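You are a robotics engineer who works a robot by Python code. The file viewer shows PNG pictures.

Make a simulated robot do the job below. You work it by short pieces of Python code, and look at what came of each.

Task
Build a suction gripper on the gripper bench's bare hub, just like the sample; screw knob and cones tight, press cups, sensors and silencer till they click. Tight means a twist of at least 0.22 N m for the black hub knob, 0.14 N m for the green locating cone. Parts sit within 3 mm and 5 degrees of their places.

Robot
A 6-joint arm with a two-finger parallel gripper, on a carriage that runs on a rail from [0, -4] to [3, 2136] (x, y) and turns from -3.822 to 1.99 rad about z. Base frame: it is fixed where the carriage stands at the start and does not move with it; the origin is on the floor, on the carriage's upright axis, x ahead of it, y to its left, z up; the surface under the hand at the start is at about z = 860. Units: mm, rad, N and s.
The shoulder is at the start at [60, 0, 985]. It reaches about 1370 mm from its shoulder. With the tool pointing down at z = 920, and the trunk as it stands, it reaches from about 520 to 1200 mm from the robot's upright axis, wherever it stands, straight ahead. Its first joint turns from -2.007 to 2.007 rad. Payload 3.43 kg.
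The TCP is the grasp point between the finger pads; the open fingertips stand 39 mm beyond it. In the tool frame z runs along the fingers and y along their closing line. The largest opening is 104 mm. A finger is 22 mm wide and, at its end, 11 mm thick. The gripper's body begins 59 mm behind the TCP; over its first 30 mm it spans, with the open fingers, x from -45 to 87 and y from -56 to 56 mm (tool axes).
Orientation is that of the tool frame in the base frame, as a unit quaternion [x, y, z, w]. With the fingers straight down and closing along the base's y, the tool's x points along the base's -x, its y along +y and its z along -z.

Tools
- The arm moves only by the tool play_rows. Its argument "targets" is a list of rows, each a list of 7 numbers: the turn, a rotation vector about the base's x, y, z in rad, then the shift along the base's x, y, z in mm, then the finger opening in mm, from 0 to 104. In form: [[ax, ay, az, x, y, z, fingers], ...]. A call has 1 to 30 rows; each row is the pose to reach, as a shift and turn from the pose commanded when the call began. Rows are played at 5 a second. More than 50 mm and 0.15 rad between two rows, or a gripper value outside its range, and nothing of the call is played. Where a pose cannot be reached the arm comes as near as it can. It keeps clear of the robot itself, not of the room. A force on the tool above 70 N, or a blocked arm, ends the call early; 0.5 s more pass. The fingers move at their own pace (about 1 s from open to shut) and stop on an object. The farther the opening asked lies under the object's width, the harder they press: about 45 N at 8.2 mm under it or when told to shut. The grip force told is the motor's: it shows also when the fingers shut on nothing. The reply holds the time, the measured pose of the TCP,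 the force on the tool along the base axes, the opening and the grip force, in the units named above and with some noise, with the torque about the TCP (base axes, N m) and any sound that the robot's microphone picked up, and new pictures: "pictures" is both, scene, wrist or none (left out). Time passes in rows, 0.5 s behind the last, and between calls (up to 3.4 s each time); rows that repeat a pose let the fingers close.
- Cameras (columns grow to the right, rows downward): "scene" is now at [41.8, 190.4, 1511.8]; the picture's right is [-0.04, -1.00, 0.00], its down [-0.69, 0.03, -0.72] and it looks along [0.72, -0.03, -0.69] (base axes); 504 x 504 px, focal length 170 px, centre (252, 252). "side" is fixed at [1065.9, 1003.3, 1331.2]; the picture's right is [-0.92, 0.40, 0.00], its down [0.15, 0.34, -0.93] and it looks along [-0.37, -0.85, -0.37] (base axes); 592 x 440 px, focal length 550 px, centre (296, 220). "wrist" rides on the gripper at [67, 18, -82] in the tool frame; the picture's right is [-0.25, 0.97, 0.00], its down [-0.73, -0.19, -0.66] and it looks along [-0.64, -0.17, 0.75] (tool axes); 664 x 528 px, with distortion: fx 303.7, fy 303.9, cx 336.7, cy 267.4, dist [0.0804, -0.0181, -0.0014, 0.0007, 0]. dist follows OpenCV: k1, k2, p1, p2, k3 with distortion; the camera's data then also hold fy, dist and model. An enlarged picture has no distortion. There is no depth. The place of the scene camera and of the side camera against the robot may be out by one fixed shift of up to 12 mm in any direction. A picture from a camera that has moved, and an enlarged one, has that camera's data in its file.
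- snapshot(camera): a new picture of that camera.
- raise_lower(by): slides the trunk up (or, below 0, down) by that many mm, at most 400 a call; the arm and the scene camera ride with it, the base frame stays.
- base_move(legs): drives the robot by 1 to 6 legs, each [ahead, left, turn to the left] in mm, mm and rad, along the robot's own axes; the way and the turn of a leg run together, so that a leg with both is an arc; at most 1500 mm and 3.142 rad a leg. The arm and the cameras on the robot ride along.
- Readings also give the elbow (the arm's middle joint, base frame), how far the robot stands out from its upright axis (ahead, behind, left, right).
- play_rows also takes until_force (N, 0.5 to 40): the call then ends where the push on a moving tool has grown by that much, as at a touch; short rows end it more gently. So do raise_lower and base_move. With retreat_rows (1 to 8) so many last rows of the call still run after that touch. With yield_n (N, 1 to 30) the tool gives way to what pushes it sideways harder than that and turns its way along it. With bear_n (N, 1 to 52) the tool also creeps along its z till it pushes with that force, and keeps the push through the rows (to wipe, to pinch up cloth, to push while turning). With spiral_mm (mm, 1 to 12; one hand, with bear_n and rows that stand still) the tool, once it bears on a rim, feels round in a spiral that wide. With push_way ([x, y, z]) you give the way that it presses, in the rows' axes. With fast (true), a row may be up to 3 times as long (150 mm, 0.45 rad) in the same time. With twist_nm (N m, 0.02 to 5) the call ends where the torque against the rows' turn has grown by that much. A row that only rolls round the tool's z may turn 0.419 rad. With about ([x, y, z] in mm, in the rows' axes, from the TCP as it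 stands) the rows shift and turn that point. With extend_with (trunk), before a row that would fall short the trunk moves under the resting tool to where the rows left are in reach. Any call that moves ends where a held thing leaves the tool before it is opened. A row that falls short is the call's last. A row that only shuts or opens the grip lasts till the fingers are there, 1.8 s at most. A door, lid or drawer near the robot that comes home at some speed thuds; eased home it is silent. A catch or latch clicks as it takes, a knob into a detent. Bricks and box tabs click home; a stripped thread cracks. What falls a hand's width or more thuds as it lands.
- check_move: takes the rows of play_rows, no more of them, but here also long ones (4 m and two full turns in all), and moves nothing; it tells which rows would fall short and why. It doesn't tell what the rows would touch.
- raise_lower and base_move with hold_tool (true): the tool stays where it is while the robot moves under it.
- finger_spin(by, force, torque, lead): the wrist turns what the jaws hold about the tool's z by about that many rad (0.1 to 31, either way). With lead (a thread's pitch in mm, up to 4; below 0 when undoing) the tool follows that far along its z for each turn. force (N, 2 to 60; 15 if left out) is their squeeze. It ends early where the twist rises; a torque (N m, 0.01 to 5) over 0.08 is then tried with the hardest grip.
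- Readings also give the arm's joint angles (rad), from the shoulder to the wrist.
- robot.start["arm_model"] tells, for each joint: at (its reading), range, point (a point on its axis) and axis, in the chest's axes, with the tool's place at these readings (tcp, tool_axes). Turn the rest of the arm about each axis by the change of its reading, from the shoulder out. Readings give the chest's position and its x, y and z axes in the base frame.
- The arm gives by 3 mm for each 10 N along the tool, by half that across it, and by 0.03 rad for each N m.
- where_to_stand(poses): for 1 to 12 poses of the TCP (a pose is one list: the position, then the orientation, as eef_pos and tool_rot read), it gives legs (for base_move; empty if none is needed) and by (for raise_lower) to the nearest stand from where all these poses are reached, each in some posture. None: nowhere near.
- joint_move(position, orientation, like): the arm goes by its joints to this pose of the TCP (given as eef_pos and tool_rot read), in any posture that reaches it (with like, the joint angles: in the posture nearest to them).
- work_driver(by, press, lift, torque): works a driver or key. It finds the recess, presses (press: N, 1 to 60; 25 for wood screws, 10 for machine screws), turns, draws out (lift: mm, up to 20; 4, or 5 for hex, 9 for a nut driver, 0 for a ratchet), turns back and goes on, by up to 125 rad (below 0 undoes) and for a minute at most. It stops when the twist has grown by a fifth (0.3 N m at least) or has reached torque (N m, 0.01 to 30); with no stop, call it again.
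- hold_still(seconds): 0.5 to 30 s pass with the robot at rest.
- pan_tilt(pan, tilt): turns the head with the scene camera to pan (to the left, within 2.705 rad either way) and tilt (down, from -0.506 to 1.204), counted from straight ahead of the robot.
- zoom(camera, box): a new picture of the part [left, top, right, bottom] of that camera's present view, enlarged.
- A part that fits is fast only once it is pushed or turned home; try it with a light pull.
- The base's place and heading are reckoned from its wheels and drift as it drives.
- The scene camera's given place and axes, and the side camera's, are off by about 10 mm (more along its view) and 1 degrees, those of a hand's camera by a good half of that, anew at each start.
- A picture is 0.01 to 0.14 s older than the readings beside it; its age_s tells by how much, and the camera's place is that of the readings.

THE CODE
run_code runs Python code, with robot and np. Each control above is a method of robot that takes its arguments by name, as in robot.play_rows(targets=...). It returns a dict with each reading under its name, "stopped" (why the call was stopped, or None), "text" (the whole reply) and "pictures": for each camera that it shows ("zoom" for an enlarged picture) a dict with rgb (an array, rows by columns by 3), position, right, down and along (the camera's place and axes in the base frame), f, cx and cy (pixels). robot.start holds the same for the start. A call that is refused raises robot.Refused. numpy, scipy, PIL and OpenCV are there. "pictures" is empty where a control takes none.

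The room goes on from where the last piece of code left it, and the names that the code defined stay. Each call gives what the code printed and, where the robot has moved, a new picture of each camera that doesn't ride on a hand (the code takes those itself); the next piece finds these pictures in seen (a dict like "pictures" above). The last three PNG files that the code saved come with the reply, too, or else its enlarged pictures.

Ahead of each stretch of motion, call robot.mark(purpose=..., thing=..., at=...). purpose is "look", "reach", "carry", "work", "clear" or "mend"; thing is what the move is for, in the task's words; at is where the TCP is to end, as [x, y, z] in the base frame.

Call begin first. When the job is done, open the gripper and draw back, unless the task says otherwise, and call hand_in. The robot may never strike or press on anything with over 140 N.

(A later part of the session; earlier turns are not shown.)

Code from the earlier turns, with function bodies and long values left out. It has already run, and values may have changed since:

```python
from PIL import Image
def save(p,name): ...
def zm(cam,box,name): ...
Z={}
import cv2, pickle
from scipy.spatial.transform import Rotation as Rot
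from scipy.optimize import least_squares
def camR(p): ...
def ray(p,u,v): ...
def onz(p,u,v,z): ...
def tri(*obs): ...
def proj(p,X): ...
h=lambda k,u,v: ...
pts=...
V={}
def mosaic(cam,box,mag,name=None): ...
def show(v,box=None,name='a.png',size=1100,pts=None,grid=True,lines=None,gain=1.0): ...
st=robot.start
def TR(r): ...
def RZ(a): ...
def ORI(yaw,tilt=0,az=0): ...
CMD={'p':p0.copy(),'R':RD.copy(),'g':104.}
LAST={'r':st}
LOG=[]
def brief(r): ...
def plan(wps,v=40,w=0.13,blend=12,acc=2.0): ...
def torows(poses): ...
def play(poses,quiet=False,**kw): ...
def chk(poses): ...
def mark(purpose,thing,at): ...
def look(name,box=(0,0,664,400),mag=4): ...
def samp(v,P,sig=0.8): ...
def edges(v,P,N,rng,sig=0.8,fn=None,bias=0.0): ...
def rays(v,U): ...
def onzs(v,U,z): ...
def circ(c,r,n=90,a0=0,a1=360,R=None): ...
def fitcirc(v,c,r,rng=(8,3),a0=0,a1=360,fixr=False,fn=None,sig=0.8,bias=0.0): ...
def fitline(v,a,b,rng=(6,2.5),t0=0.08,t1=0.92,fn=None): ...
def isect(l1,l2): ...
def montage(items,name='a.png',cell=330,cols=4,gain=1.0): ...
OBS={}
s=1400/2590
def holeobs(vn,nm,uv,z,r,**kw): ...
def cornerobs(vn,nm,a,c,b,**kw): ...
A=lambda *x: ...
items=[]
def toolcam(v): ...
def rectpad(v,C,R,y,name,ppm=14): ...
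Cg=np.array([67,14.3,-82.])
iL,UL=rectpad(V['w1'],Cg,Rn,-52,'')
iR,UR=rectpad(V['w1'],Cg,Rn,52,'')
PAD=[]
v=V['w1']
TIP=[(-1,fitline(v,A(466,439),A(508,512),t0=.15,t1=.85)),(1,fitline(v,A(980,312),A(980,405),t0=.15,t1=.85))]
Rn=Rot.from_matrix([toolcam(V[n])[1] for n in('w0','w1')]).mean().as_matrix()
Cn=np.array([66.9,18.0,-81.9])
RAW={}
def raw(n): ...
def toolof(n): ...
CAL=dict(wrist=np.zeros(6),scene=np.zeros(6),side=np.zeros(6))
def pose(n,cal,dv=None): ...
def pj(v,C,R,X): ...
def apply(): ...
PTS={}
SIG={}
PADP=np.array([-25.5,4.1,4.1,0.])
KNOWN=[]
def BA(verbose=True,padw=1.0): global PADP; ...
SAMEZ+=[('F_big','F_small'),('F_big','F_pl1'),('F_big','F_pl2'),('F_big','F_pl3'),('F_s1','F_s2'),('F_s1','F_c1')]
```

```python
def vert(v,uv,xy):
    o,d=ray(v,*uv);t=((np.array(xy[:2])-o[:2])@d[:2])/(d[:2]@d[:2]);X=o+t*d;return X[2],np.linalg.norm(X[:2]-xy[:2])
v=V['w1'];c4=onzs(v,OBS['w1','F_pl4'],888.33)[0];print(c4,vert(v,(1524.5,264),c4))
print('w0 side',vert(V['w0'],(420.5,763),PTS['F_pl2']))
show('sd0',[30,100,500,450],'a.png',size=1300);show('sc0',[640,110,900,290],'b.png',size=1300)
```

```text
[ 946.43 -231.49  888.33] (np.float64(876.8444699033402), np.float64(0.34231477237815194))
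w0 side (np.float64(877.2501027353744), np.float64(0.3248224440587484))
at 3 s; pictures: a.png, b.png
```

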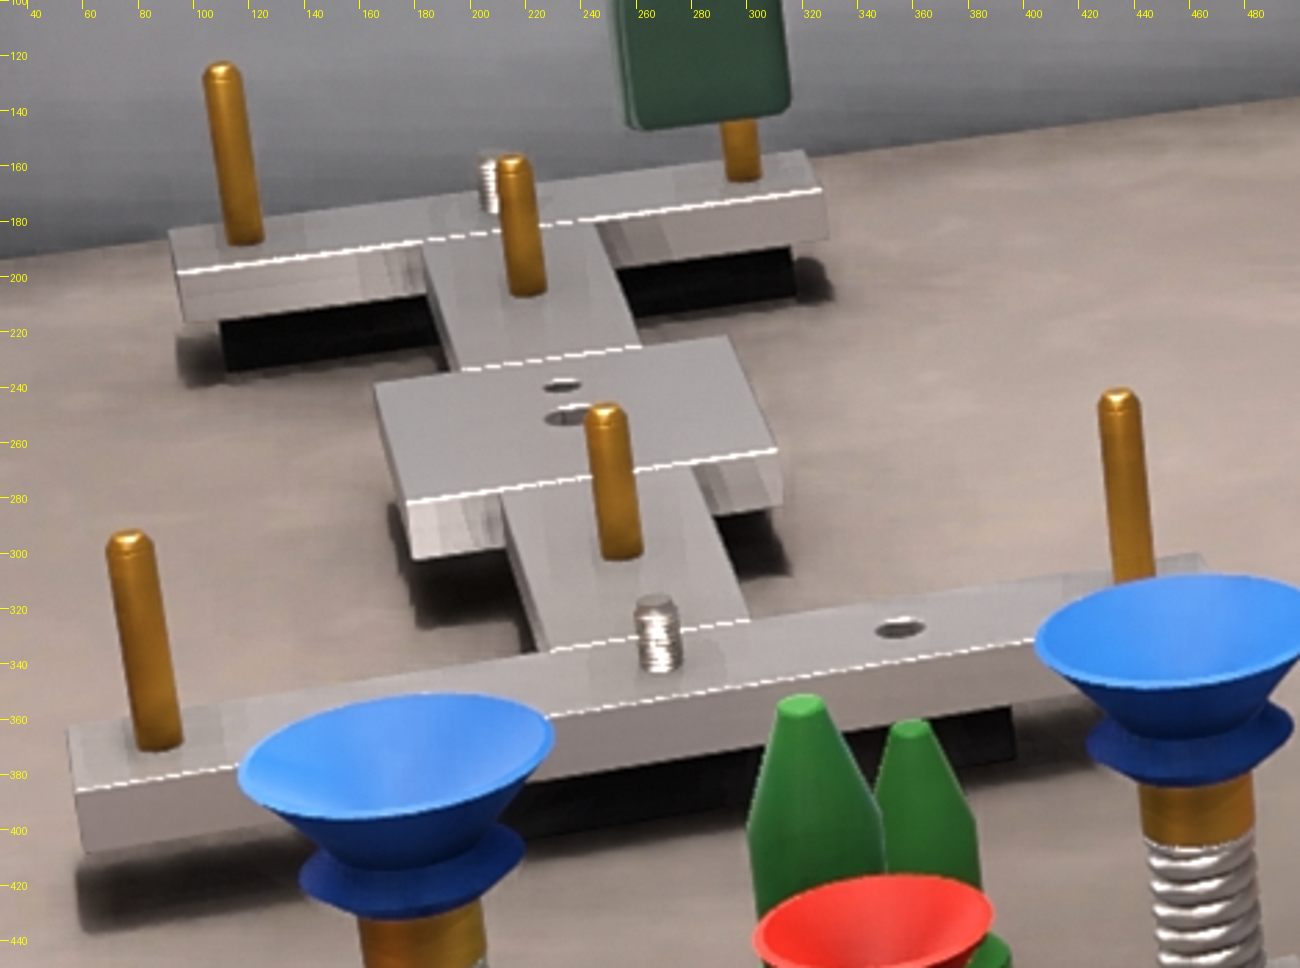

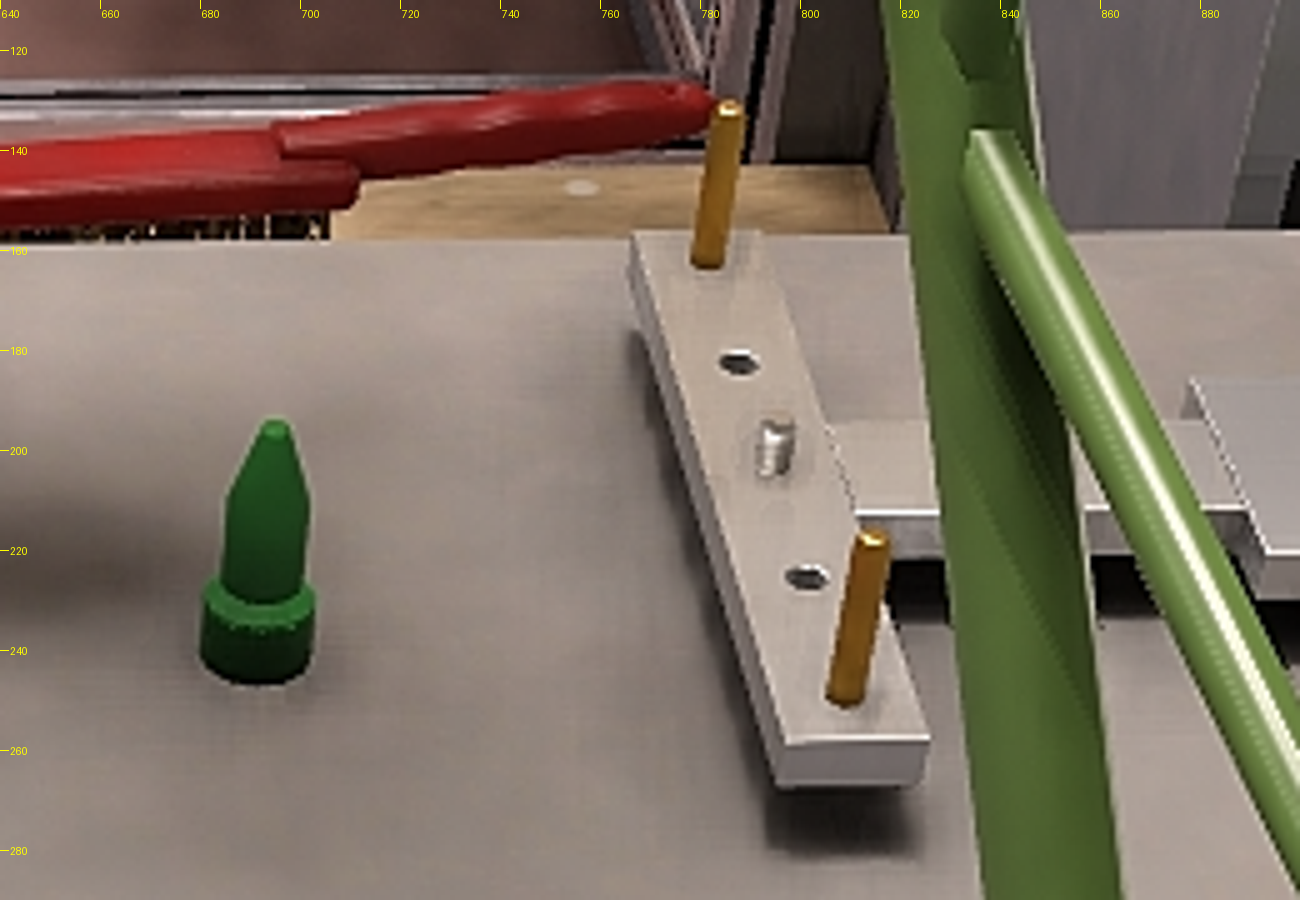

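```python
sdp=lambda u,v:np.array([30+u/2.766,100+v/2.766]);scp=lambda u,v:np.array([640+u/5,110+v/5])
for nm,uv in dict(F_stemA=(130,537),F_stemB=(1118,394),F_stemR=(605,408),F_stud=(656,600),F_s1=(900,627),F_small=(562,385),F_pl3=(375,383),F_pl4=(727,337),F_pl2=(408,503),F_pl1=(778,450),cone1=(909,725),S_cone2=(800,704)).items(): OBS['sd0',nm]=sdp(*uv);SIG['sd0',nm]=1.0
for nm,uv in dict(F_stemA=(729,105),F_stemB=(873,535),F_s2=(739,363),F_s1=(807,577),F_stud=(778,424),cone1=(275,428),F_c1=(929,739)).items(): OBS['sc0',nm]=scp(*uv);SIG['sc0',nm]=0.8
for k,z in Z.items(): z['cam']='scene' if k.startswith('sc') else 'side';V[k]=z
for nm,o in pts.items():
    if nm in('stemA','stemB','cone1_tip'):continue
    for z,u,vv in o:
        k=[k for k in Z if Z[k] is z][0];OBS[k,nm]=np.array([u,vv]);SIG[k,nm]=1.2
OBS['w0','S_cone2']=A(1108,201);SIG['w0','S_cone2']=2
OBS['sc_sample','S_cone2']=np.array([766,246])/2;SIG['sc_sample','S_cone2']=1.2
OBS['w0','S_screw']=A(1182,195);SIG['w0','S_screw']=2
OBS['sc_sample','S_screw']=np.array([611,404])/2;SIG['sc_sample','S_screw']=1.2
SAMEZ+=[('spring1_top','spring2_top'),('spring1_top','spring3_top'),('red1_top','red2_top'),('cone1','cone2_tip'),('S_cone','S_cone2'),('sensor_far','sensor_near'),('F_stemA','F_stemB'),('F_big','F_pl4')]
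BA()
```

```text
wrist [ -0.    -3.91  -2.73 -10.23  -3.99  -1.41] +- [0.5  0.14 0.93 0.72 1.49 1.06] 
scene [  5.99   1.24  -3.06  -3.86 -15.83  17.99] 
side [  0.31 -10.24  -0.17  -5.31   7.65  -7.3 ] 
pad [-28.59   4.07   4.06  -1.2 ] pad rms px 1.142876210798227 tip [ 0.14 -0.27]
F_big      [ 980.82 -196.85  888.6 ] +- [0.12 0.29 1.01] w0:0.1 w1:0.0
F_c1       [882.08 -77.78 888.89] +- [0.34 0.28 0.98] w0:0.0 w1:0.0 sc0:0.1
F_pl1      [ 946.41 -162.5   888.59] +- [0.2  0.28 1.01] w0:0.6 w1:0.4 sd0:0.4
F_pl2      [1015.18 -162.49  888.59] +- [0.11 0.23 1.01] w0:0.2 w1:0.1 sd0:0.3
F_pl3      [1015.23 -231.33  888.63] +- [0.1  0.32 1.02] w0:0.2 w1:0.1 sd0:0.6
F_pl4      [ 946.53 -231.44  888.6 ] +- [0.17 0.38 1.01] w1:0.0 sd0:0.6
F_s1       [939.17 -62.99 888.89] +- [0.28 0.22 0.98] w0:0.1 w1:0.0 sd0:1.0 sc0:0.5
F_s2       [1022.48  -62.97  888.87] +- [0.19 0.17 0.99] w0:0.2 w1:0.2 sc0:0.4
F_small    [ 980.84 -214.73  888.6 ] +- [0.12 0.32 1.01] w0:0.2 w1:0.2 sd0:1.1
F_stemA    [1064.98  -63.22  928.89] +- [0.23 0.3  0.96] w1:0.2 sd0:2.2 sc0:0.5
F_stemB    [896.63 -63.14 928.93] +- [0.32 0.25 0.96] w0:0.5 w1:0.7 sd0:1.2 sc0:0.3
F_stemR    [ 980.74 -119.59  918.69] +- [0.19 0.22 0.97] w0:0.8 w1:0.7 sd0:0.6
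F_stud     [980.78 -62.98 901.83] +- [0.23 0.18 0.98] w0:0.2 w1:0.0 sd0:0.5 sc0:1.4
S_blue     [900.87 472.88 995.12] +- [1.23 1.63 1.47] sc_sample:0.6 sd_s1:0.2
S_cone     [984.93 472.57 992.24] +- [1.09 1.44 1.14] sc_sample:0.3 sd_s1:0.1
S_cone2    [985.22 204.29 992.24] +- [0.55 0.44 1.14] sd0:0.4 w0:1.0 sc_sample:1.2
S_knob     [984.95 338.28 973.86] +- [0.93 1.46 1.36] sc_sample:1.0 sd_s1:0.4
S_red      [984.88 416.11 985.42] +- [1.02 1.54 1.38] sc_sample:0.3 sd_s1:0.1
S_screw    [1033.39  291.    873.52] +- [1.03 1.17 2.08] w0:0.0 sc_sample:0.0
S_sil      [938.24 338.57 985.92] +- [0.97 1.43 1.35] sc_sample:0.1 sd_s1:0.0
blue1_top  [659.8  353.74 901.35] +- [1.82 1.79 1.83] sc_sample:0.2 sd_near:0.2
blue2_top  [703.75 433.85 901.37] +- [1.79 1.74 1.82] sc_sample:0.0 sd_near:0.0
cone1      [952.87  50.08 919.03] +- [0.37 0.21 1.13] w0:0.0 sd0:0.6 sc0:0.3
cone2_tip  [ 573.44 -374.01  919.03] +- [1.46 2.04 1.14] sc_right:0.3 sd_far2:0.7
dowel_top  [678.51  62.99 946.65] +- [1.39 1.9  1.56] sc_right:0.3 sd_far2:0.1
hubstud_top [678.6   81.1  972.98] +- [1.41 1.95 1.56] sc_right:0.3 sd_far2:0.2
red1_top   [731.05 214.69 893.68] +- [1.54 1.56 1.6 ] sc_sample:0.8 sd_near:0.8
red2_top   [666.23 275.12 893.68] +- [1.71 1.72 1.6 ] sc_sample:0.5 sd_near:0.5
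sensor_far [ 791.11 -303.71  904.77] +- [1.05 1.94 1.38] sc_right:0.4 sd_far2:0.7
sensor_near [632.36 -43.38 904.77] +- [1.41 1.77 1.38] sc_right:0.6 sd_far2:0.7
sign_tl    [894.92 403.09 897.35] +- [1.18 1.52 1.54] sc_sample:1.1 sd_s1:0.4
sign_tr    [895.85 274.07 897.55] +- [1.   1.33 1.4 ] sc_sample:0.2 sd_s1:0.1
spacer1_top [755.47 464.68 889.3 ] +- [1.7  1.69 1.78] sc_sample:0.6 sd_near:0.4
spring1_top [890.96 488.48 891.4 ] +- [1.39 1.58 1.44] sc_sample:0.1 sd_near:0.0
spring2_top [836.71 343.69 891.4 ] +- [1.36 1.44 1.44] sc_sample:0.2 sd_near:0.2
spring3_top [765.15 262.24 891.4 ] +- [1.45 1.47 1.44] sc_sample:0.4 sd_near:0.3
traycorner [795.63 306.66 867.86] +- [1.43 1.47 1.65] sc_sample:0.3 sd_near:0.3
at 3 s; pictures: none, as the robot has not moved
```

```python
def now():
    q=robot.snapshot(camera='wrist')['pictures']['wrist'];Rt=camR(q)@Rn.T
    return np.array(q['position'])-Rt@Cn,Rt
def sync(verbose=True):
    p,R=now()
    if verbose: print('true',p,'minus cmd',p-CMD['p'],'rot mrad',Rot.from_matrix(R@CMD['R'].T).as_rotvec()*1000)
    CMD['p'],CMD['R']=p,R;return p,R
def hold(g,n=1): return [(CMD['p'].copy(),CMD['R'].copy(),g)]*n
sync()
T=(980.8,-187,916.5)
mark('reach','gripper frame',T)
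ps=plan([((980.8,-187,945),ORI(90),88,30),(T,None,84,15)])
r=play(ps+[(ps[-1][0],ps[-1][1],50)])
p,R=now();print(p,Rot.from_matrix(R@ORI(90).T).as_rotvec()*1000)
look('w2');show('w2',name='a.png',size=1400)
```

```text
true [ 983.18 -204.38  995.45] minus cmd [2.18 0.62 0.45] rot mrad [-2.3  -0.24  0.65]
t 5.5 pos [ 978.9 -186.4  916.8] cmd [ 980.8 -187.   916.5] rot err [-2.8  0.   0. ] F [-1.2, -0.6, 0.7] T [-0.36, 0.41, -0.25] gap 69.8 grip 44.8 q [0.201, 0.871, 0.0, 1.405, -0.002, 0.866, -1.77]  
   | joints allow a turn about the tool's z of: [4.712, -1.222]
[ 979.45 -187.74  918.  ] [-0.32 -1.26 -0.63]
w2 cam in tool [ 68.43  17.6  -82.91] cam [ 961.3 -254.6  999.9]
at 5 s; pictures: scene, side, a.png
```

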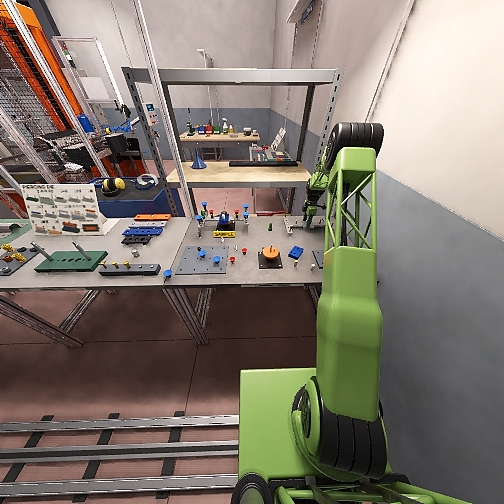

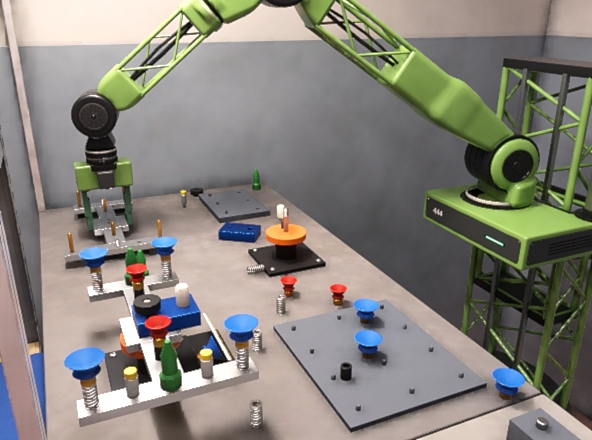

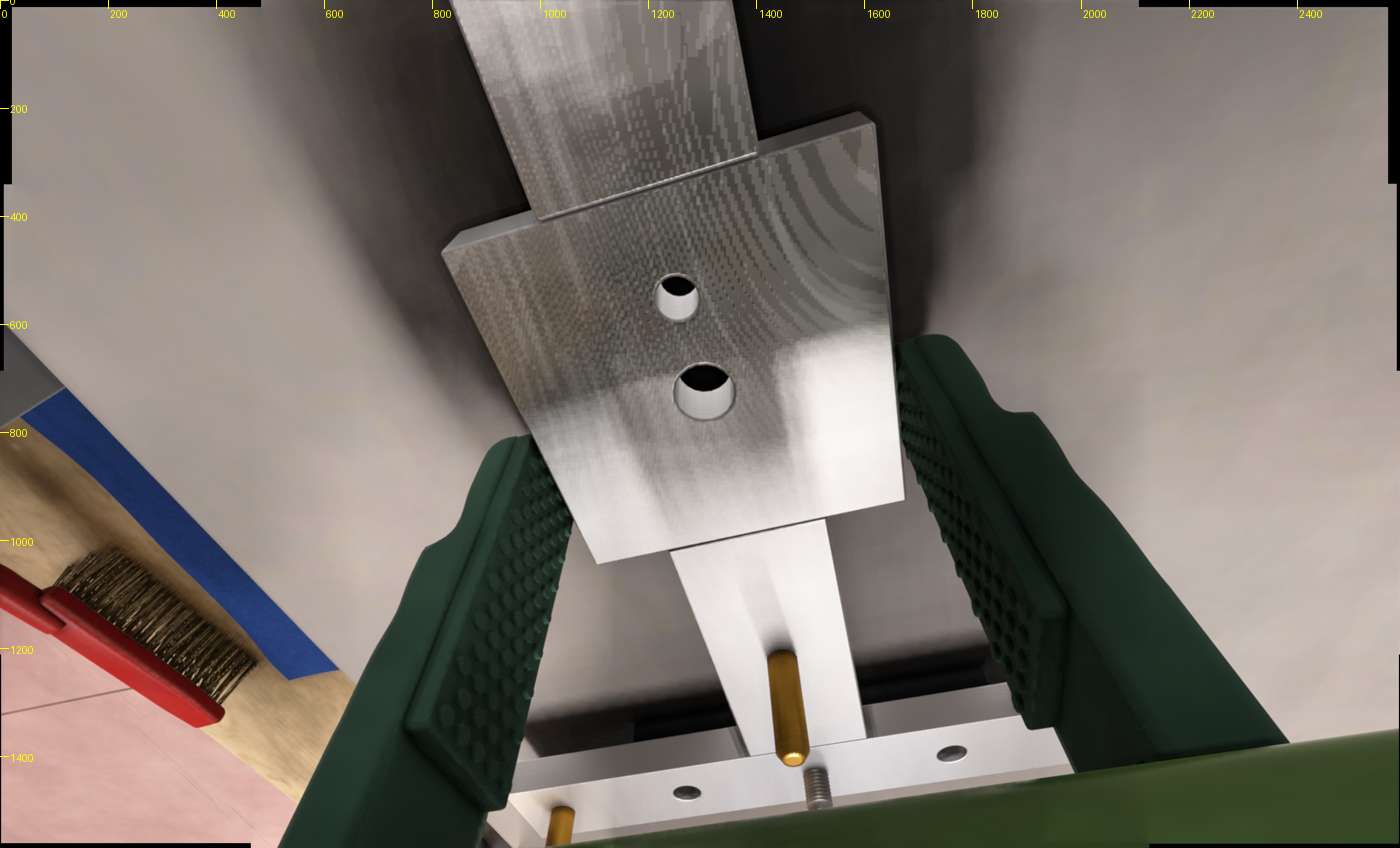

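```python
def reg(n):
    raw(n);C,R=pose(n,CAL);v=V[n];v['position']=C;v['right'],v['down'],v['along']=R.T.copy();return v
_look=look
def look(name,box=(0,0,664,400),mag=4):
    RAW.pop(name,None)
    v=mosaic('wrist',list(box),mag,name);v['r']={k:x for k,x in LAST['r'].items() if k!='pictures'}
    pickle.dump(v,open('my/%s.pkl'%name,'wb'));reg(name);p,R=toolof(name)
    print(name,'tool',p,'-cmd',p-CMD['p'],'rot mrad',Rot.from_matrix(R@CMD['R'].T).as_rotvec()*1000);return v
reg('w2');items=[]
for nm,uv,z,r in [('big',(704,392),888.6,5.8),('small',(677,297),888.6,3.9),('s1',(952,753),888.9,4.5),('s2',(687,793),888.9,4.5)]:
    holeobs('w2','F2_'+nm,A(*uv),z,r);print('   before',PTS['F_'+nm])
for nm,a,c,b in [('pl1',(893,340),(905,499),(830,515)),('pl2',(665,550),(598,563),(450,268)),('pl3',(590,550),(442,253),(530,224)),('pl4',(765,156),(876,123),(903,480))]:
    x=cornerobs('w2','F2_'+nm,A(*a),A(*c),A(*b),rng=(5,2.5));print(nm,onzs(V['w2'],x,888.6)[0],PTS['F_'+nm])
montage(items)
r=robot.hold_still(seconds=0.5);LAST['r']=r;brief(r);print(now()[0])
```

```text
w2 F2_big [ 980.01 -198.09  888.6 ] 5.62 0.6
   before [ 980.82 -196.85  888.6 ]
w2 F2_small [ 979.79 -216.01  888.6 ] 3.59 0.16
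   before [ 980.84 -214.73  888.6 ]
w2 F2_s1 [938.   -62.74 888.9 ] 4.44 0.34
   before [939.17 -62.99 888.89]
w2 F2_s2 [1021.96  -62.82  888.9 ] 4.42 0.39
   before [1022.48  -62.97  888.87]
pl1 [ 945.4  -163.32  888.6 ] [ 946.41 -162.5   888.59]
pl2 [1014.37 -163.34  888.6 ] [1015.18 -162.49  888.59]
pl3 [1014.64 -232.52  888.6 ] [1015.23 -231.33  888.63]
pl4 [ 944.85 -232.92  888.6 ] [ 946.53 -231.44  888.6 ]
t 6.0 pos [ 978.8 -186.5  916.8] cmd [ 980.8 -187.   916.5] rot err [-2.8  0.   0. ] F [-0.5, 1.5, 0.2] T [-0.37, -0.3, 0.1] gap 69.8 grip 44.4 q [0.201, 0.871, 0.0, 1.405, 0.0, 0.866, -1.772]  
   | mean force: [-1.14, 0.68, 2.82]
[ 979.25 -187.85  918.05]
at 6 s; pictures: scene, side, t.png, a.png
```

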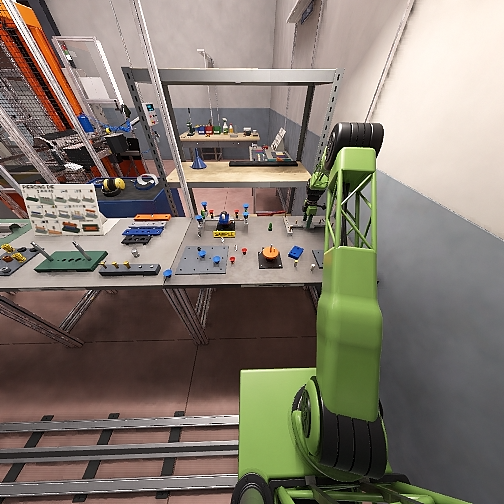

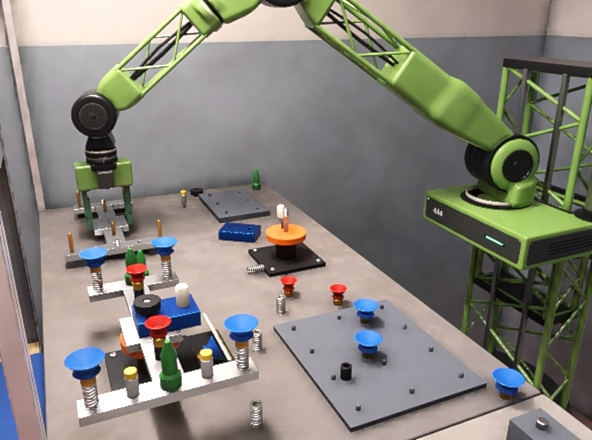

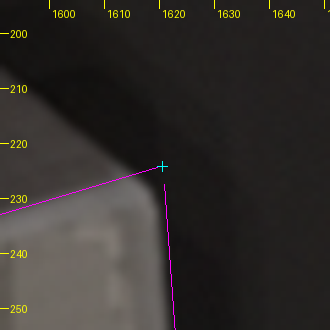

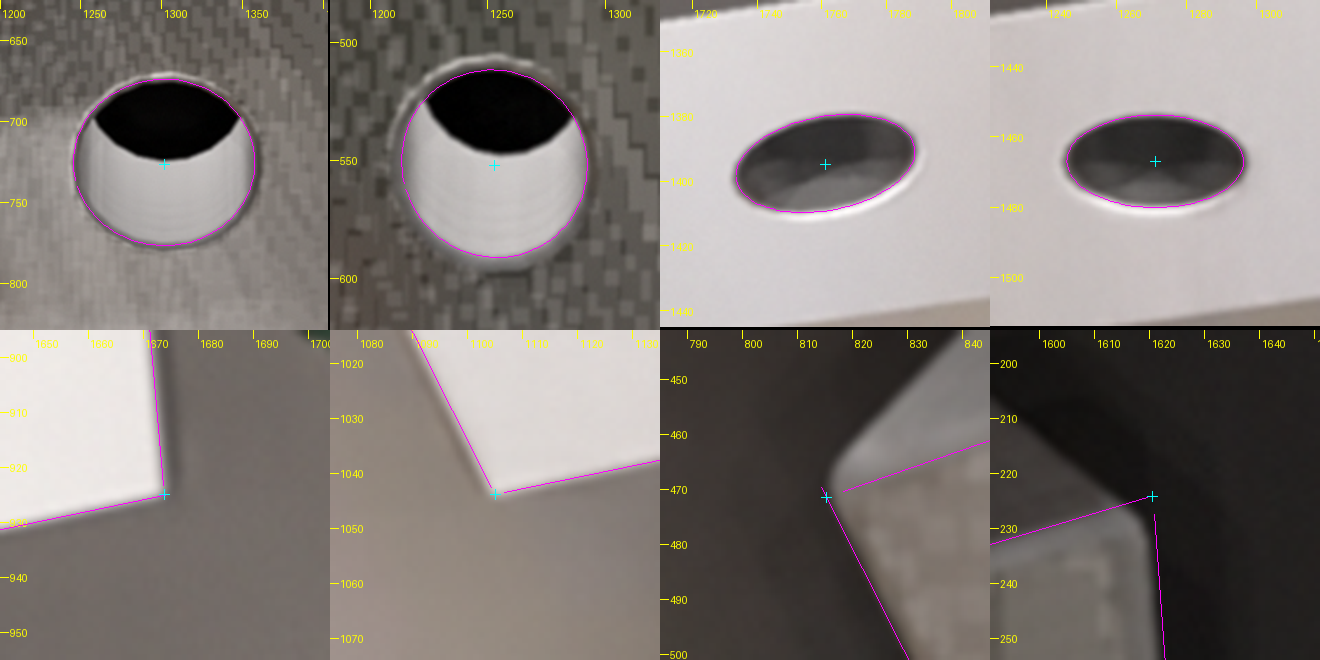

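```python
def virt(p,R,like='w2'):
    v=dict(V[like]);d=CAL['wrist'];v['position']=np.array(p)+R@(Cn+d[:3]);Rc=R@Rot.from_rotvec(d[3:]/1000).as_matrix()@Rn;v['right'],v['down'],v['along']=Rc.T;return v
L=[]
for p in [(750,70,1030),(735,85,1030),(770,40,1030),(720,50,1030)]:
    v=virt(p,ORI(90));L+= [proj(v,circ((678.6,81,931),38)),proj(v,[(678.6,81,931),(678.6,81,973)]),proj(v,[(678.6,63,931),(678.6,63,947)])]
    print(p,proj(v,(678.6,81,973))*s)
show('w2',lines=L,size=1400)
```

```text
(750, 70, 1030) [[1043.13  342.33]]
(735, 85, 1030) [[972.99 293.34]]
(770, 40, 1030) [[1120.69  436.59]]
(720, 50, 1030) [[910.64 448.46]]
at 6 s; pictures: a.png
```

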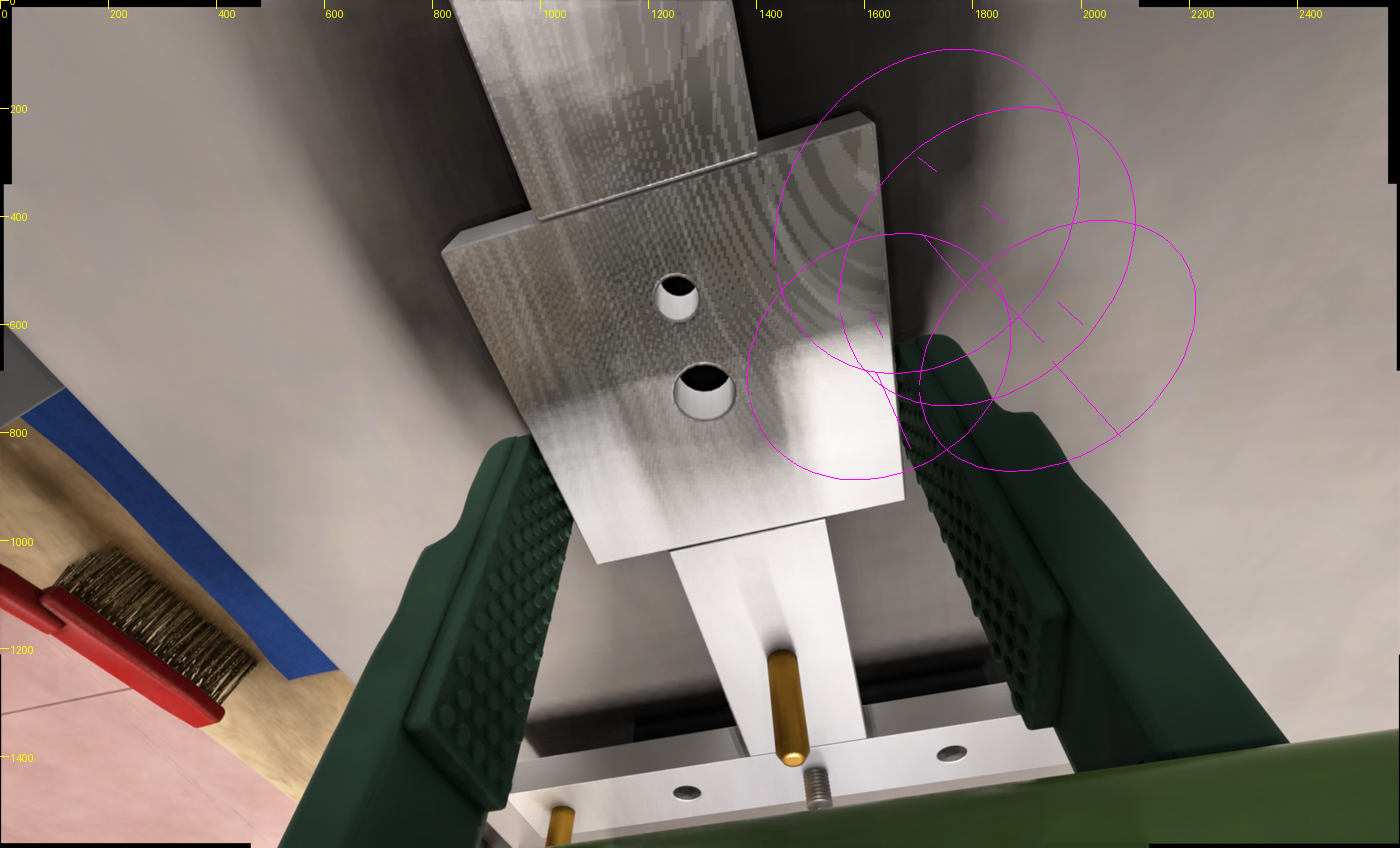

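```python
CMD['p']=np.array([979.0,-187.0,916.4])
mark('carry','gripper frame',(752,62,1028))
ps=plan([((979,-187,965),None,50,20),((930,-135,1028),None,50,32),((752,62,1028),None,50,32)])
r=play(ps)
look('w3');show('w3',name='a.png',size=1400)
```

```text
t 9.5 pos [ 751.5   61.7 1028. ] cmd [ 752.   62. 1028.] rot err [-1.4  1.4  0. ] F [0.6, -0.1, -7.4] T [0.01, -0.01, 0.0] gap 69.8 grip 44.7 q [-0.089, 0.494, 0.0, 1.965, 0.0, 0.682, -1.478]  
   | joints allow a turn about the tool's z of: [4.363, -1.396]
w3 tool [ 752.2    61.79 1028.31] -cmd [ 0.2  -0.21  0.31] rot mrad [-1.45 -0.31  0.34]
at 10 s; pictures: scene, side, a.png
```

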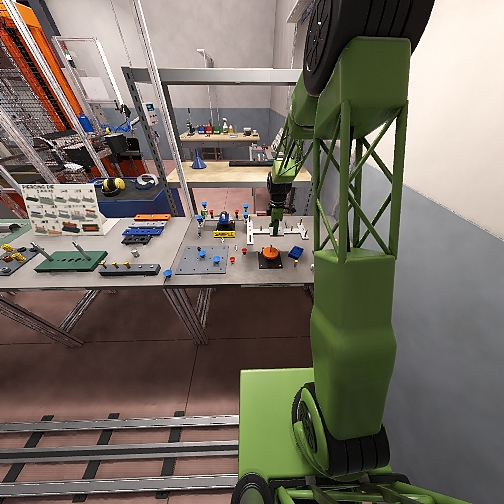

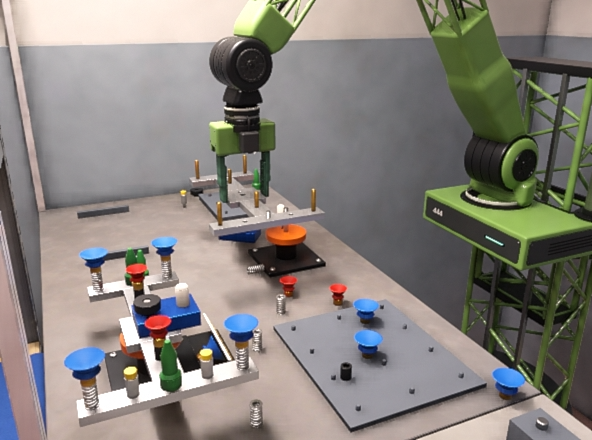

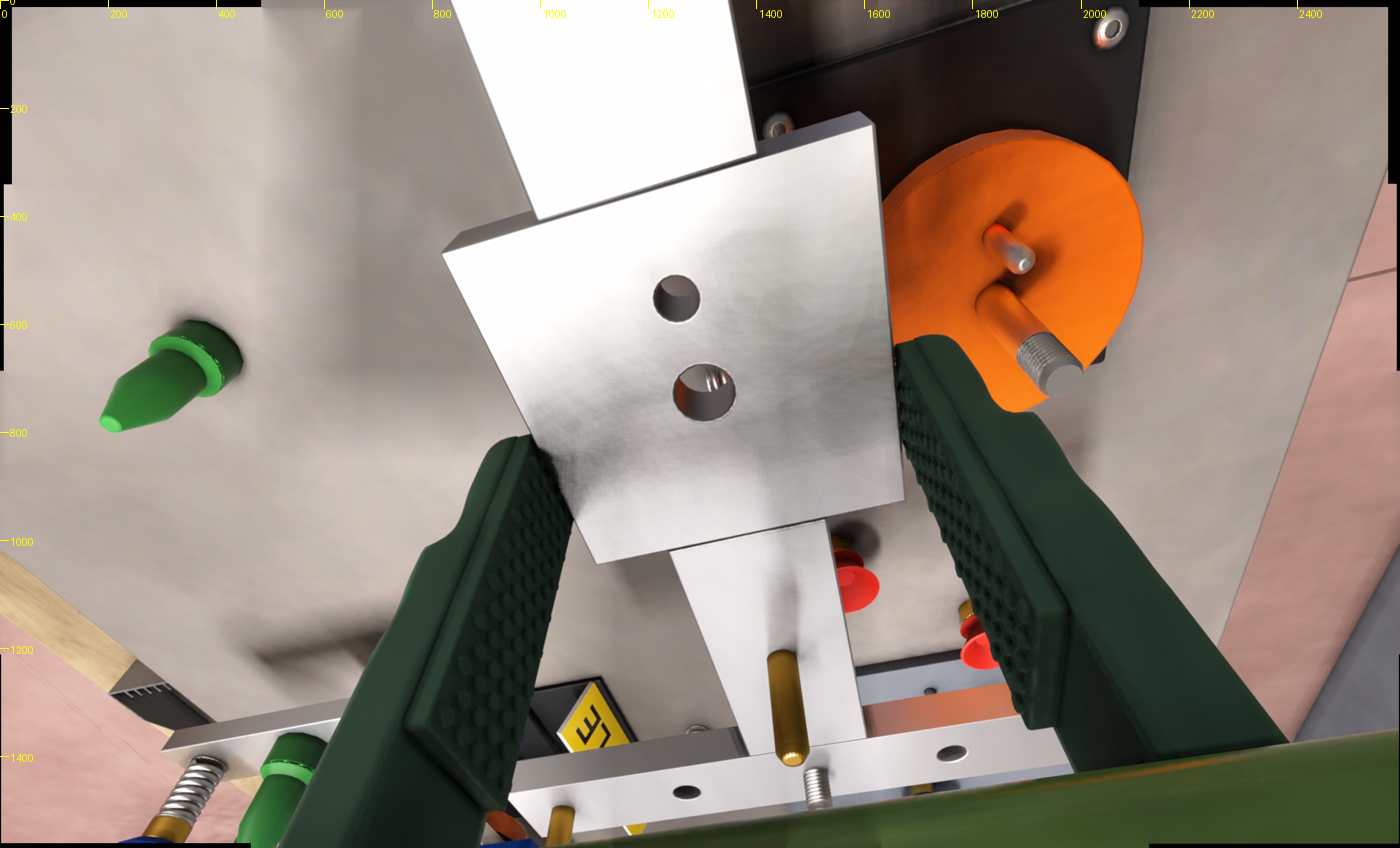

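```python
show('w3',[1750,380,2100,780],'a.png',size=1000);show('w3',[160,570,480,820],'b.png',size=900)
Z['sd_hub']=zm('side',[250,190,325,250],'c.png');Z['sd_hub']['cam']='side';V['sd_hub']=Z['sd_hub'];reg('sd_hub');show('sd_hub',name='c.png')
```

```text
at 10 s; pictures: a.png, b.png, c.png
```

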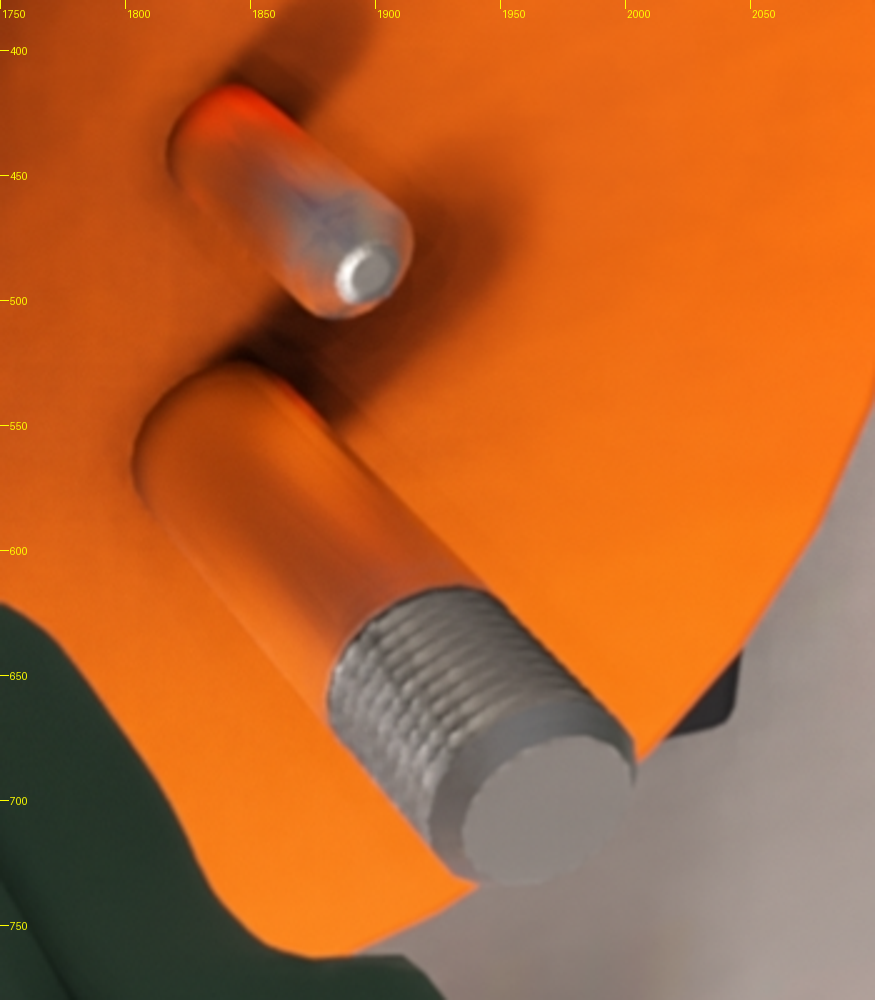

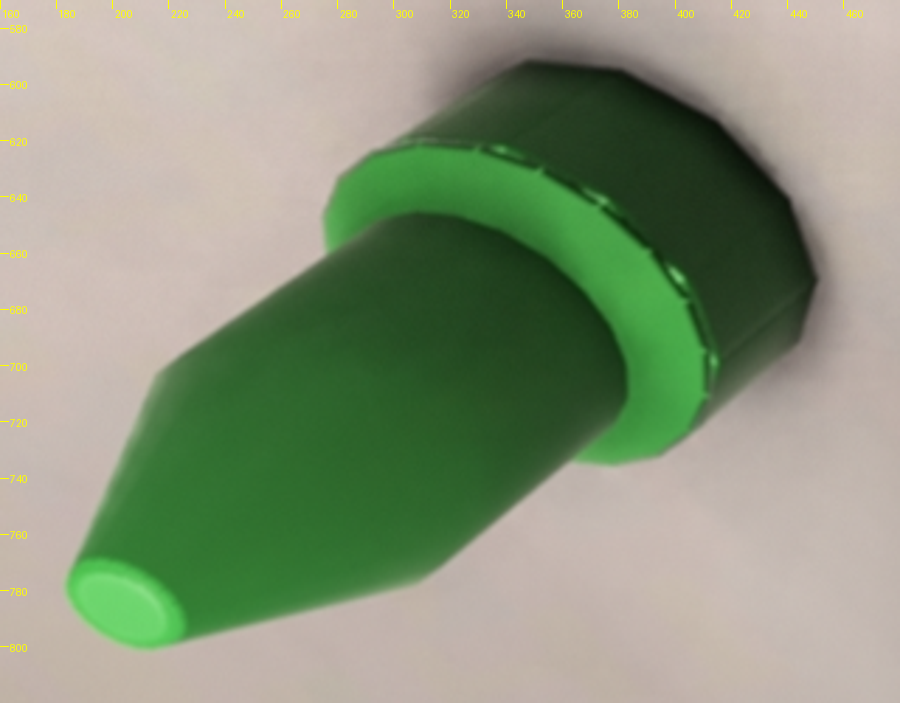

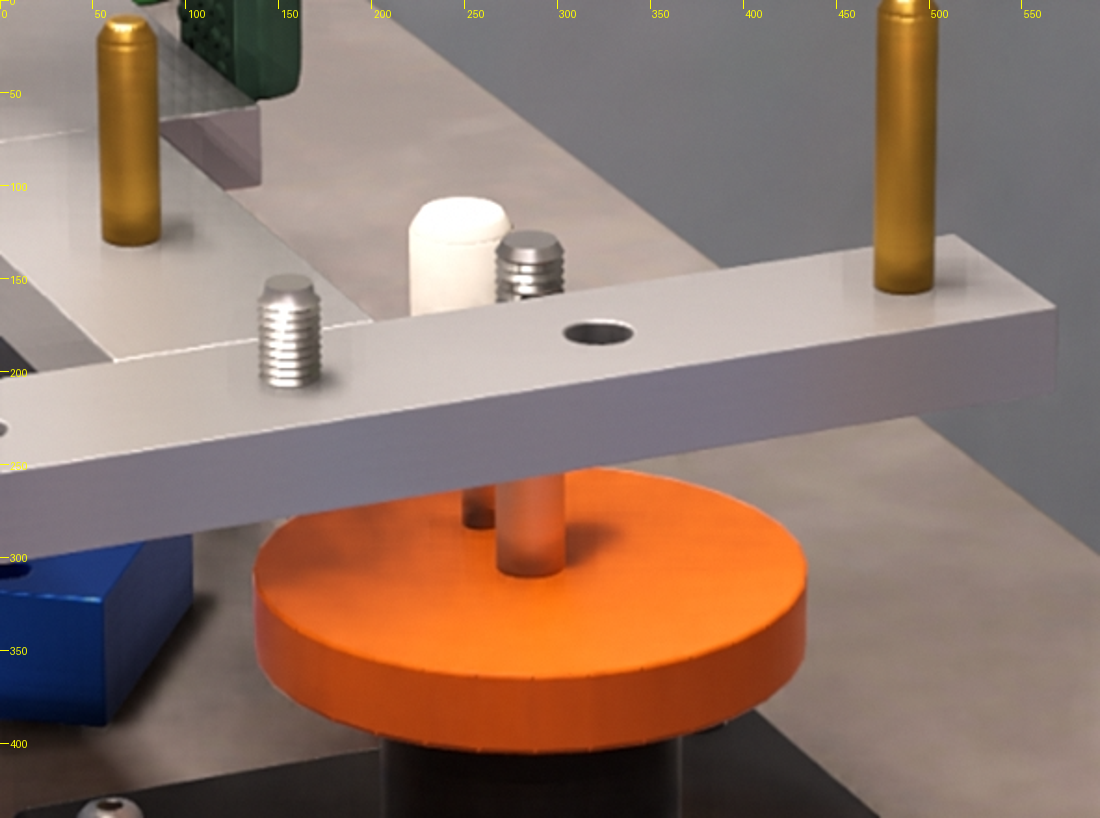

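```python
OBS['w3','hubstud_top']=np.array([1969.6,704.0]);OBS['w3','dowel_top']=np.array([1898,488.4]);OBS['w3','cone1']=np.array([204.1,785.8])
k=1100/592
OBS['sd_hub','hubstud_top']=np.array([530,238])/k;SIG['sd_hub','hubstud_top']=1.0
items=[];v=V['w3']
for nm,uv,z,r in [('big',(704,392),999.8,5.8),('small',(677,297),999.8,3.9),('s1',(952,753),1000,4.5),('s2',(687,793),1000,4.5)]:
    holeobs('w3','F3_'+nm,A(*uv),z,r)
OBS['sd_hub','F3_s1']=np.array([598,333])/k;SIG['sd_hub','F3_s1']=1.0
o=fitcirc(v,onzs(v,A(1112,28),872)[0],2.5);OBS['w3','H_screw1']=o['uv']
SAMEZ+=[('H_screw1','S_screw')]
OBS['sd_far2','H_screw1']=np.array([0,0.]);OBS.pop(('sd_far2','H_screw1'))
BA(False)
for n in('hubstud_top','dowel_top','cone1','F3_s1','F_big'):print(n,PTS[n],[(a,np.round(proj(V[a],PTS[n])[0]-uv,1)) for (a,b),uv in OBS.items() if b==n])
# disc rim and stud foot
for z in(928,930,932):
    o=fitcirc(v,(*PTS['hubstud_top'][:2],z),38,rng=(14,4),a0=120,a1=260);print(z,o['c'],o['r'],o['mad'])
items.append((v,o['uv'],330,dict(lines=[proj(v,circ(o['c'],o['r']))],pts=o['E'][::6])))
montage(items[-1:],cell=900)
```

```text
w3 F3_big [752.55  51.12 999.8 ] 5.8 0.19
w3 F3_small [752.55  33.27 999.8 ] 3.93 0.13
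w3 F3_s1 [ 710.88  185.08 1000.  ] 4.34 0.46
w3 F3_s2 [ 794.06  184.8  1000.  ] 4.32 0.5
wrist [  1.95  -3.86  -2.92 -11.69  -4.57  -4.31] +- [0.32 0.14 0.93 0.75 1.46 0.78] 
scene [  0.38  -0.27  -0.95  -3.74 -15.41  20.74] 
side [-3.32 -5.11  2.1  -4.01  8.89 -3.81] 
pad [-27.23   4.17   4.17   0.19] pad rms px 1.6175431554070312 tip [-0.17  0.22]
hubstud_top [675.47  80.66 972.87] [('sc_right', array([ 0.4, -0.4])), ('sd_far2', array([ 0.5, -0.2])), ('w3', array([0., 0.])), ('sd_hub', array([-0.2,  0.2]))]
dowel_top [675.45  62.88 946.45] [('sc_right', array([ 0.1, -0.3])), ('sd_far2', array([ 0.7, -0.2])), ('w3', array([-0., -0.]))]
cone1 [951.3   50.89 918.52] [('w0', array([ 2. , -0.9])), ('sd0', array([ 0.6, -0.1])), ('sc0', array([-0.3, -0.6])), ('w3', array([-0.8, -0.6]))]
F3_s1 [709.92 184.45 999.57] [('w3', array([0., 0.])), ('sd_hub', array([-0.2,  0.1]))]
F_big [ 980.36 -197.88  886.84] [('w0', array([0. , 0.3])), ('w1', array([ 0.2, -0. ]))]
928 [677.46  78.76 928.  ] 39.0778545219066 0.3280053264600928
930 [678.18  77.84 930.  ] 38.72220620370657 0.35055891501970926
932 [680.72  78.96 932.  ] 40.884190697225314 1.2124754993090996
at 10 s; pictures: t.png, a.png
```

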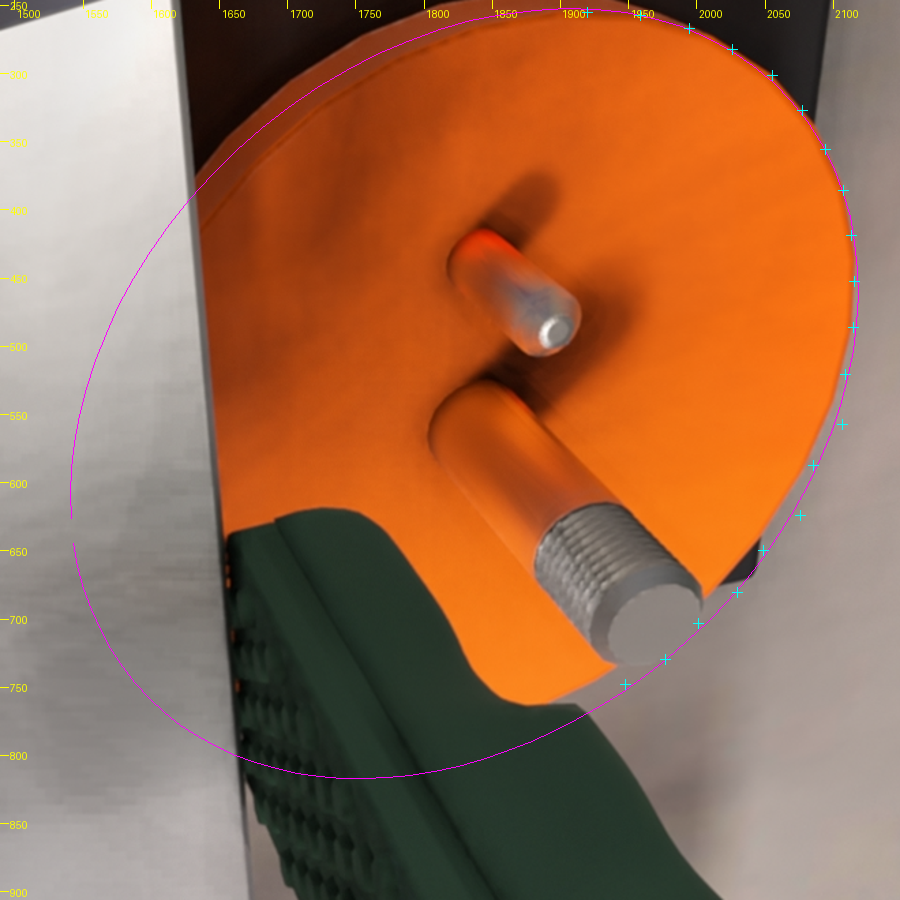

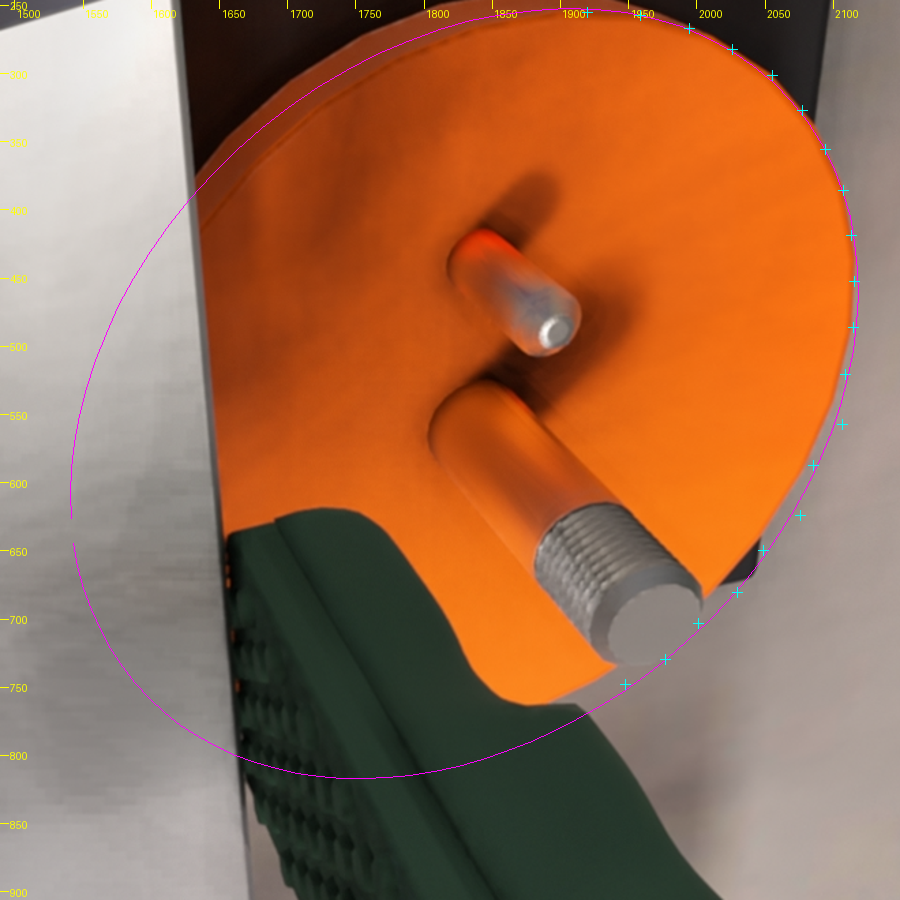

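```python
for r in [st]+LOG+[LAST['r']]:
    print(r['time_s'],r['eef_pos'],r['tool_rot'],r['chest position'],r['robot x, y, heading'],r['joint angles'],r['trunk travel left (down, up)'])
AM=st['arm_model']
def fk(q):
    T=np.eye(4)
    for i in range(7):
        a=np.array(AM['axis'][i],float)
        if np.linalg.norm(a)<0.5: continue
        a/=np.linalg.norm(a);P=np.array(AM['point'][i],float);R=Rot.from_rotvec(a*(q[i]-AM['at'][i])).as_matrix()
        M=np.eye(4);M[:3,:3]=R;M[:3,3]=P-R@P;T=T@M
    return T[:3,:3]@np.array(AM['tcp'])+T[:3,3]+np.array([0,0,985.]),T[:3,:3]@np.array(AM['tool_axes']).T
for r,n in zip([st]+LOG,['w0','w1','w2','w3']):
    print(n,'fk',fk(r['joint angles'])[0],'eef',r['eef_pos'],'cam',toolof(n)[0])
print(LAST['r']['text'])
for i in range(3):
    q=robot.snapshot(camera='wrist')['pictures']['wrist'];print(q['position'],q['along']*1000,q['age_s'])
```

```text
0.0 [982.8, 98.0, 1100.0] [-0.001, 1.0, 0.0, -0.001] [-0.2, -0.4, 985.3] [3.9, -1.2, 0.003] [-0.106, 0.726, 0.0, 1.286, 0.0, 1.129, 0.106] [-600.0, 390.0]
3.3 [983.0, -204.7, 995.4] [-0.707, 0.707, -0.001, -0.001] [-0.1, -0.3, 985.3] [3.9, -1.2, 0.003] [0.218, 0.817, 0.0, 1.333, 0.0, 0.991, -1.787] [-600.0, 390.0]
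5.5 [978.9, -186.4, 916.8] [-0.707, 0.707, -0.001, -0.001] [-0.3, -0.4, 985.3] [3.9, -1.2, 0.003] [0.201, 0.871, 0.0, 1.405, -0.002, 0.866, -1.77] [-600.0, 390.0]
9.5 [751.5, 61.7, 1028.0] [-0.707, 0.707, 0.0, -0.001] [0.1, -0.4, 985.3] [3.9, -1.2, 0.003] [-0.089, 0.494, 0.0, 1.965, 0.0, 0.682, -1.478] [-600.0, 390.0]
9.5 [751.5, 61.7, 1028.0] [-0.707, 0.707, 0.0, -0.001] [0.1, -0.4, 985.3] [3.9, -1.2, 0.003] [-0.089, 0.494, 0.0, 1.965, 0.0, 0.682, -1.478] [-600.0, 390.0]
w0 fk [ 983.47   98.26 1101.24] eef [982.8, 98.0, 1100.0] cam [ 982.52   98.31 1099.83]
w1 fk [ 982.97 -204.46  995.97] eef [983.0, -204.7, 995.4] cam [ 983.18 -204.38  995.45]
w2 fk [ 979.06 -187.59  916.58] eef [978.9, -186.4, 916.8] cam [ 979.45 -187.74  918.  ]
w3 fk [ 751.61   61.71 1028.31] eef [751.5, 61.7, 1028.0] cam [ 752.2    61.79 1028.31]
time_s: 9.5
eef_pos: [751.5, 61.7, 1028.0]
tool_rot: [-0.707, 0.707, 0.0, -0.001]
contact_force: [0.6, -0.1, -7.4]
torque: [0.01, -0.01, 0.0]
finger_gap: 69.8
grasp_force: 44.7
joint angles: [-0.089, 0.494, 0.0, 1.965, 0.0, 0.682, -1.478]
elbow: [424.8, 31.1, 1569.8]
joints allow a turn about the tool's z of: [4.363, -1.396]
trunk travel left (down, up): [-600.0, 390.0]
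robot x, y, heading: [3.9, -1.2, 0.003]
stands out: [815.0, 266.0, 2366.0, 247.0]
chest position: [0.1, -0.4, 985.3]
chest axes: [[1.0, 0.0, -0.0004], [0.0, 1.0, 0.0], [0.0004, 0.0, 1.0]]
head pan, tilt: [-0.042, 0.763]
[ 734.2   -5.  1110.3] [ 166.1  634.8 -754.6] 0.109
[ 734.2   -5.  1110.3] [ 166.1  634.8 -754.6] 0.109
[ 734.2   -5.  1110.3] [ 166.1  634.8 -754.6] 0.109
at 10 s; pictures: none, as the robot has not moved
```

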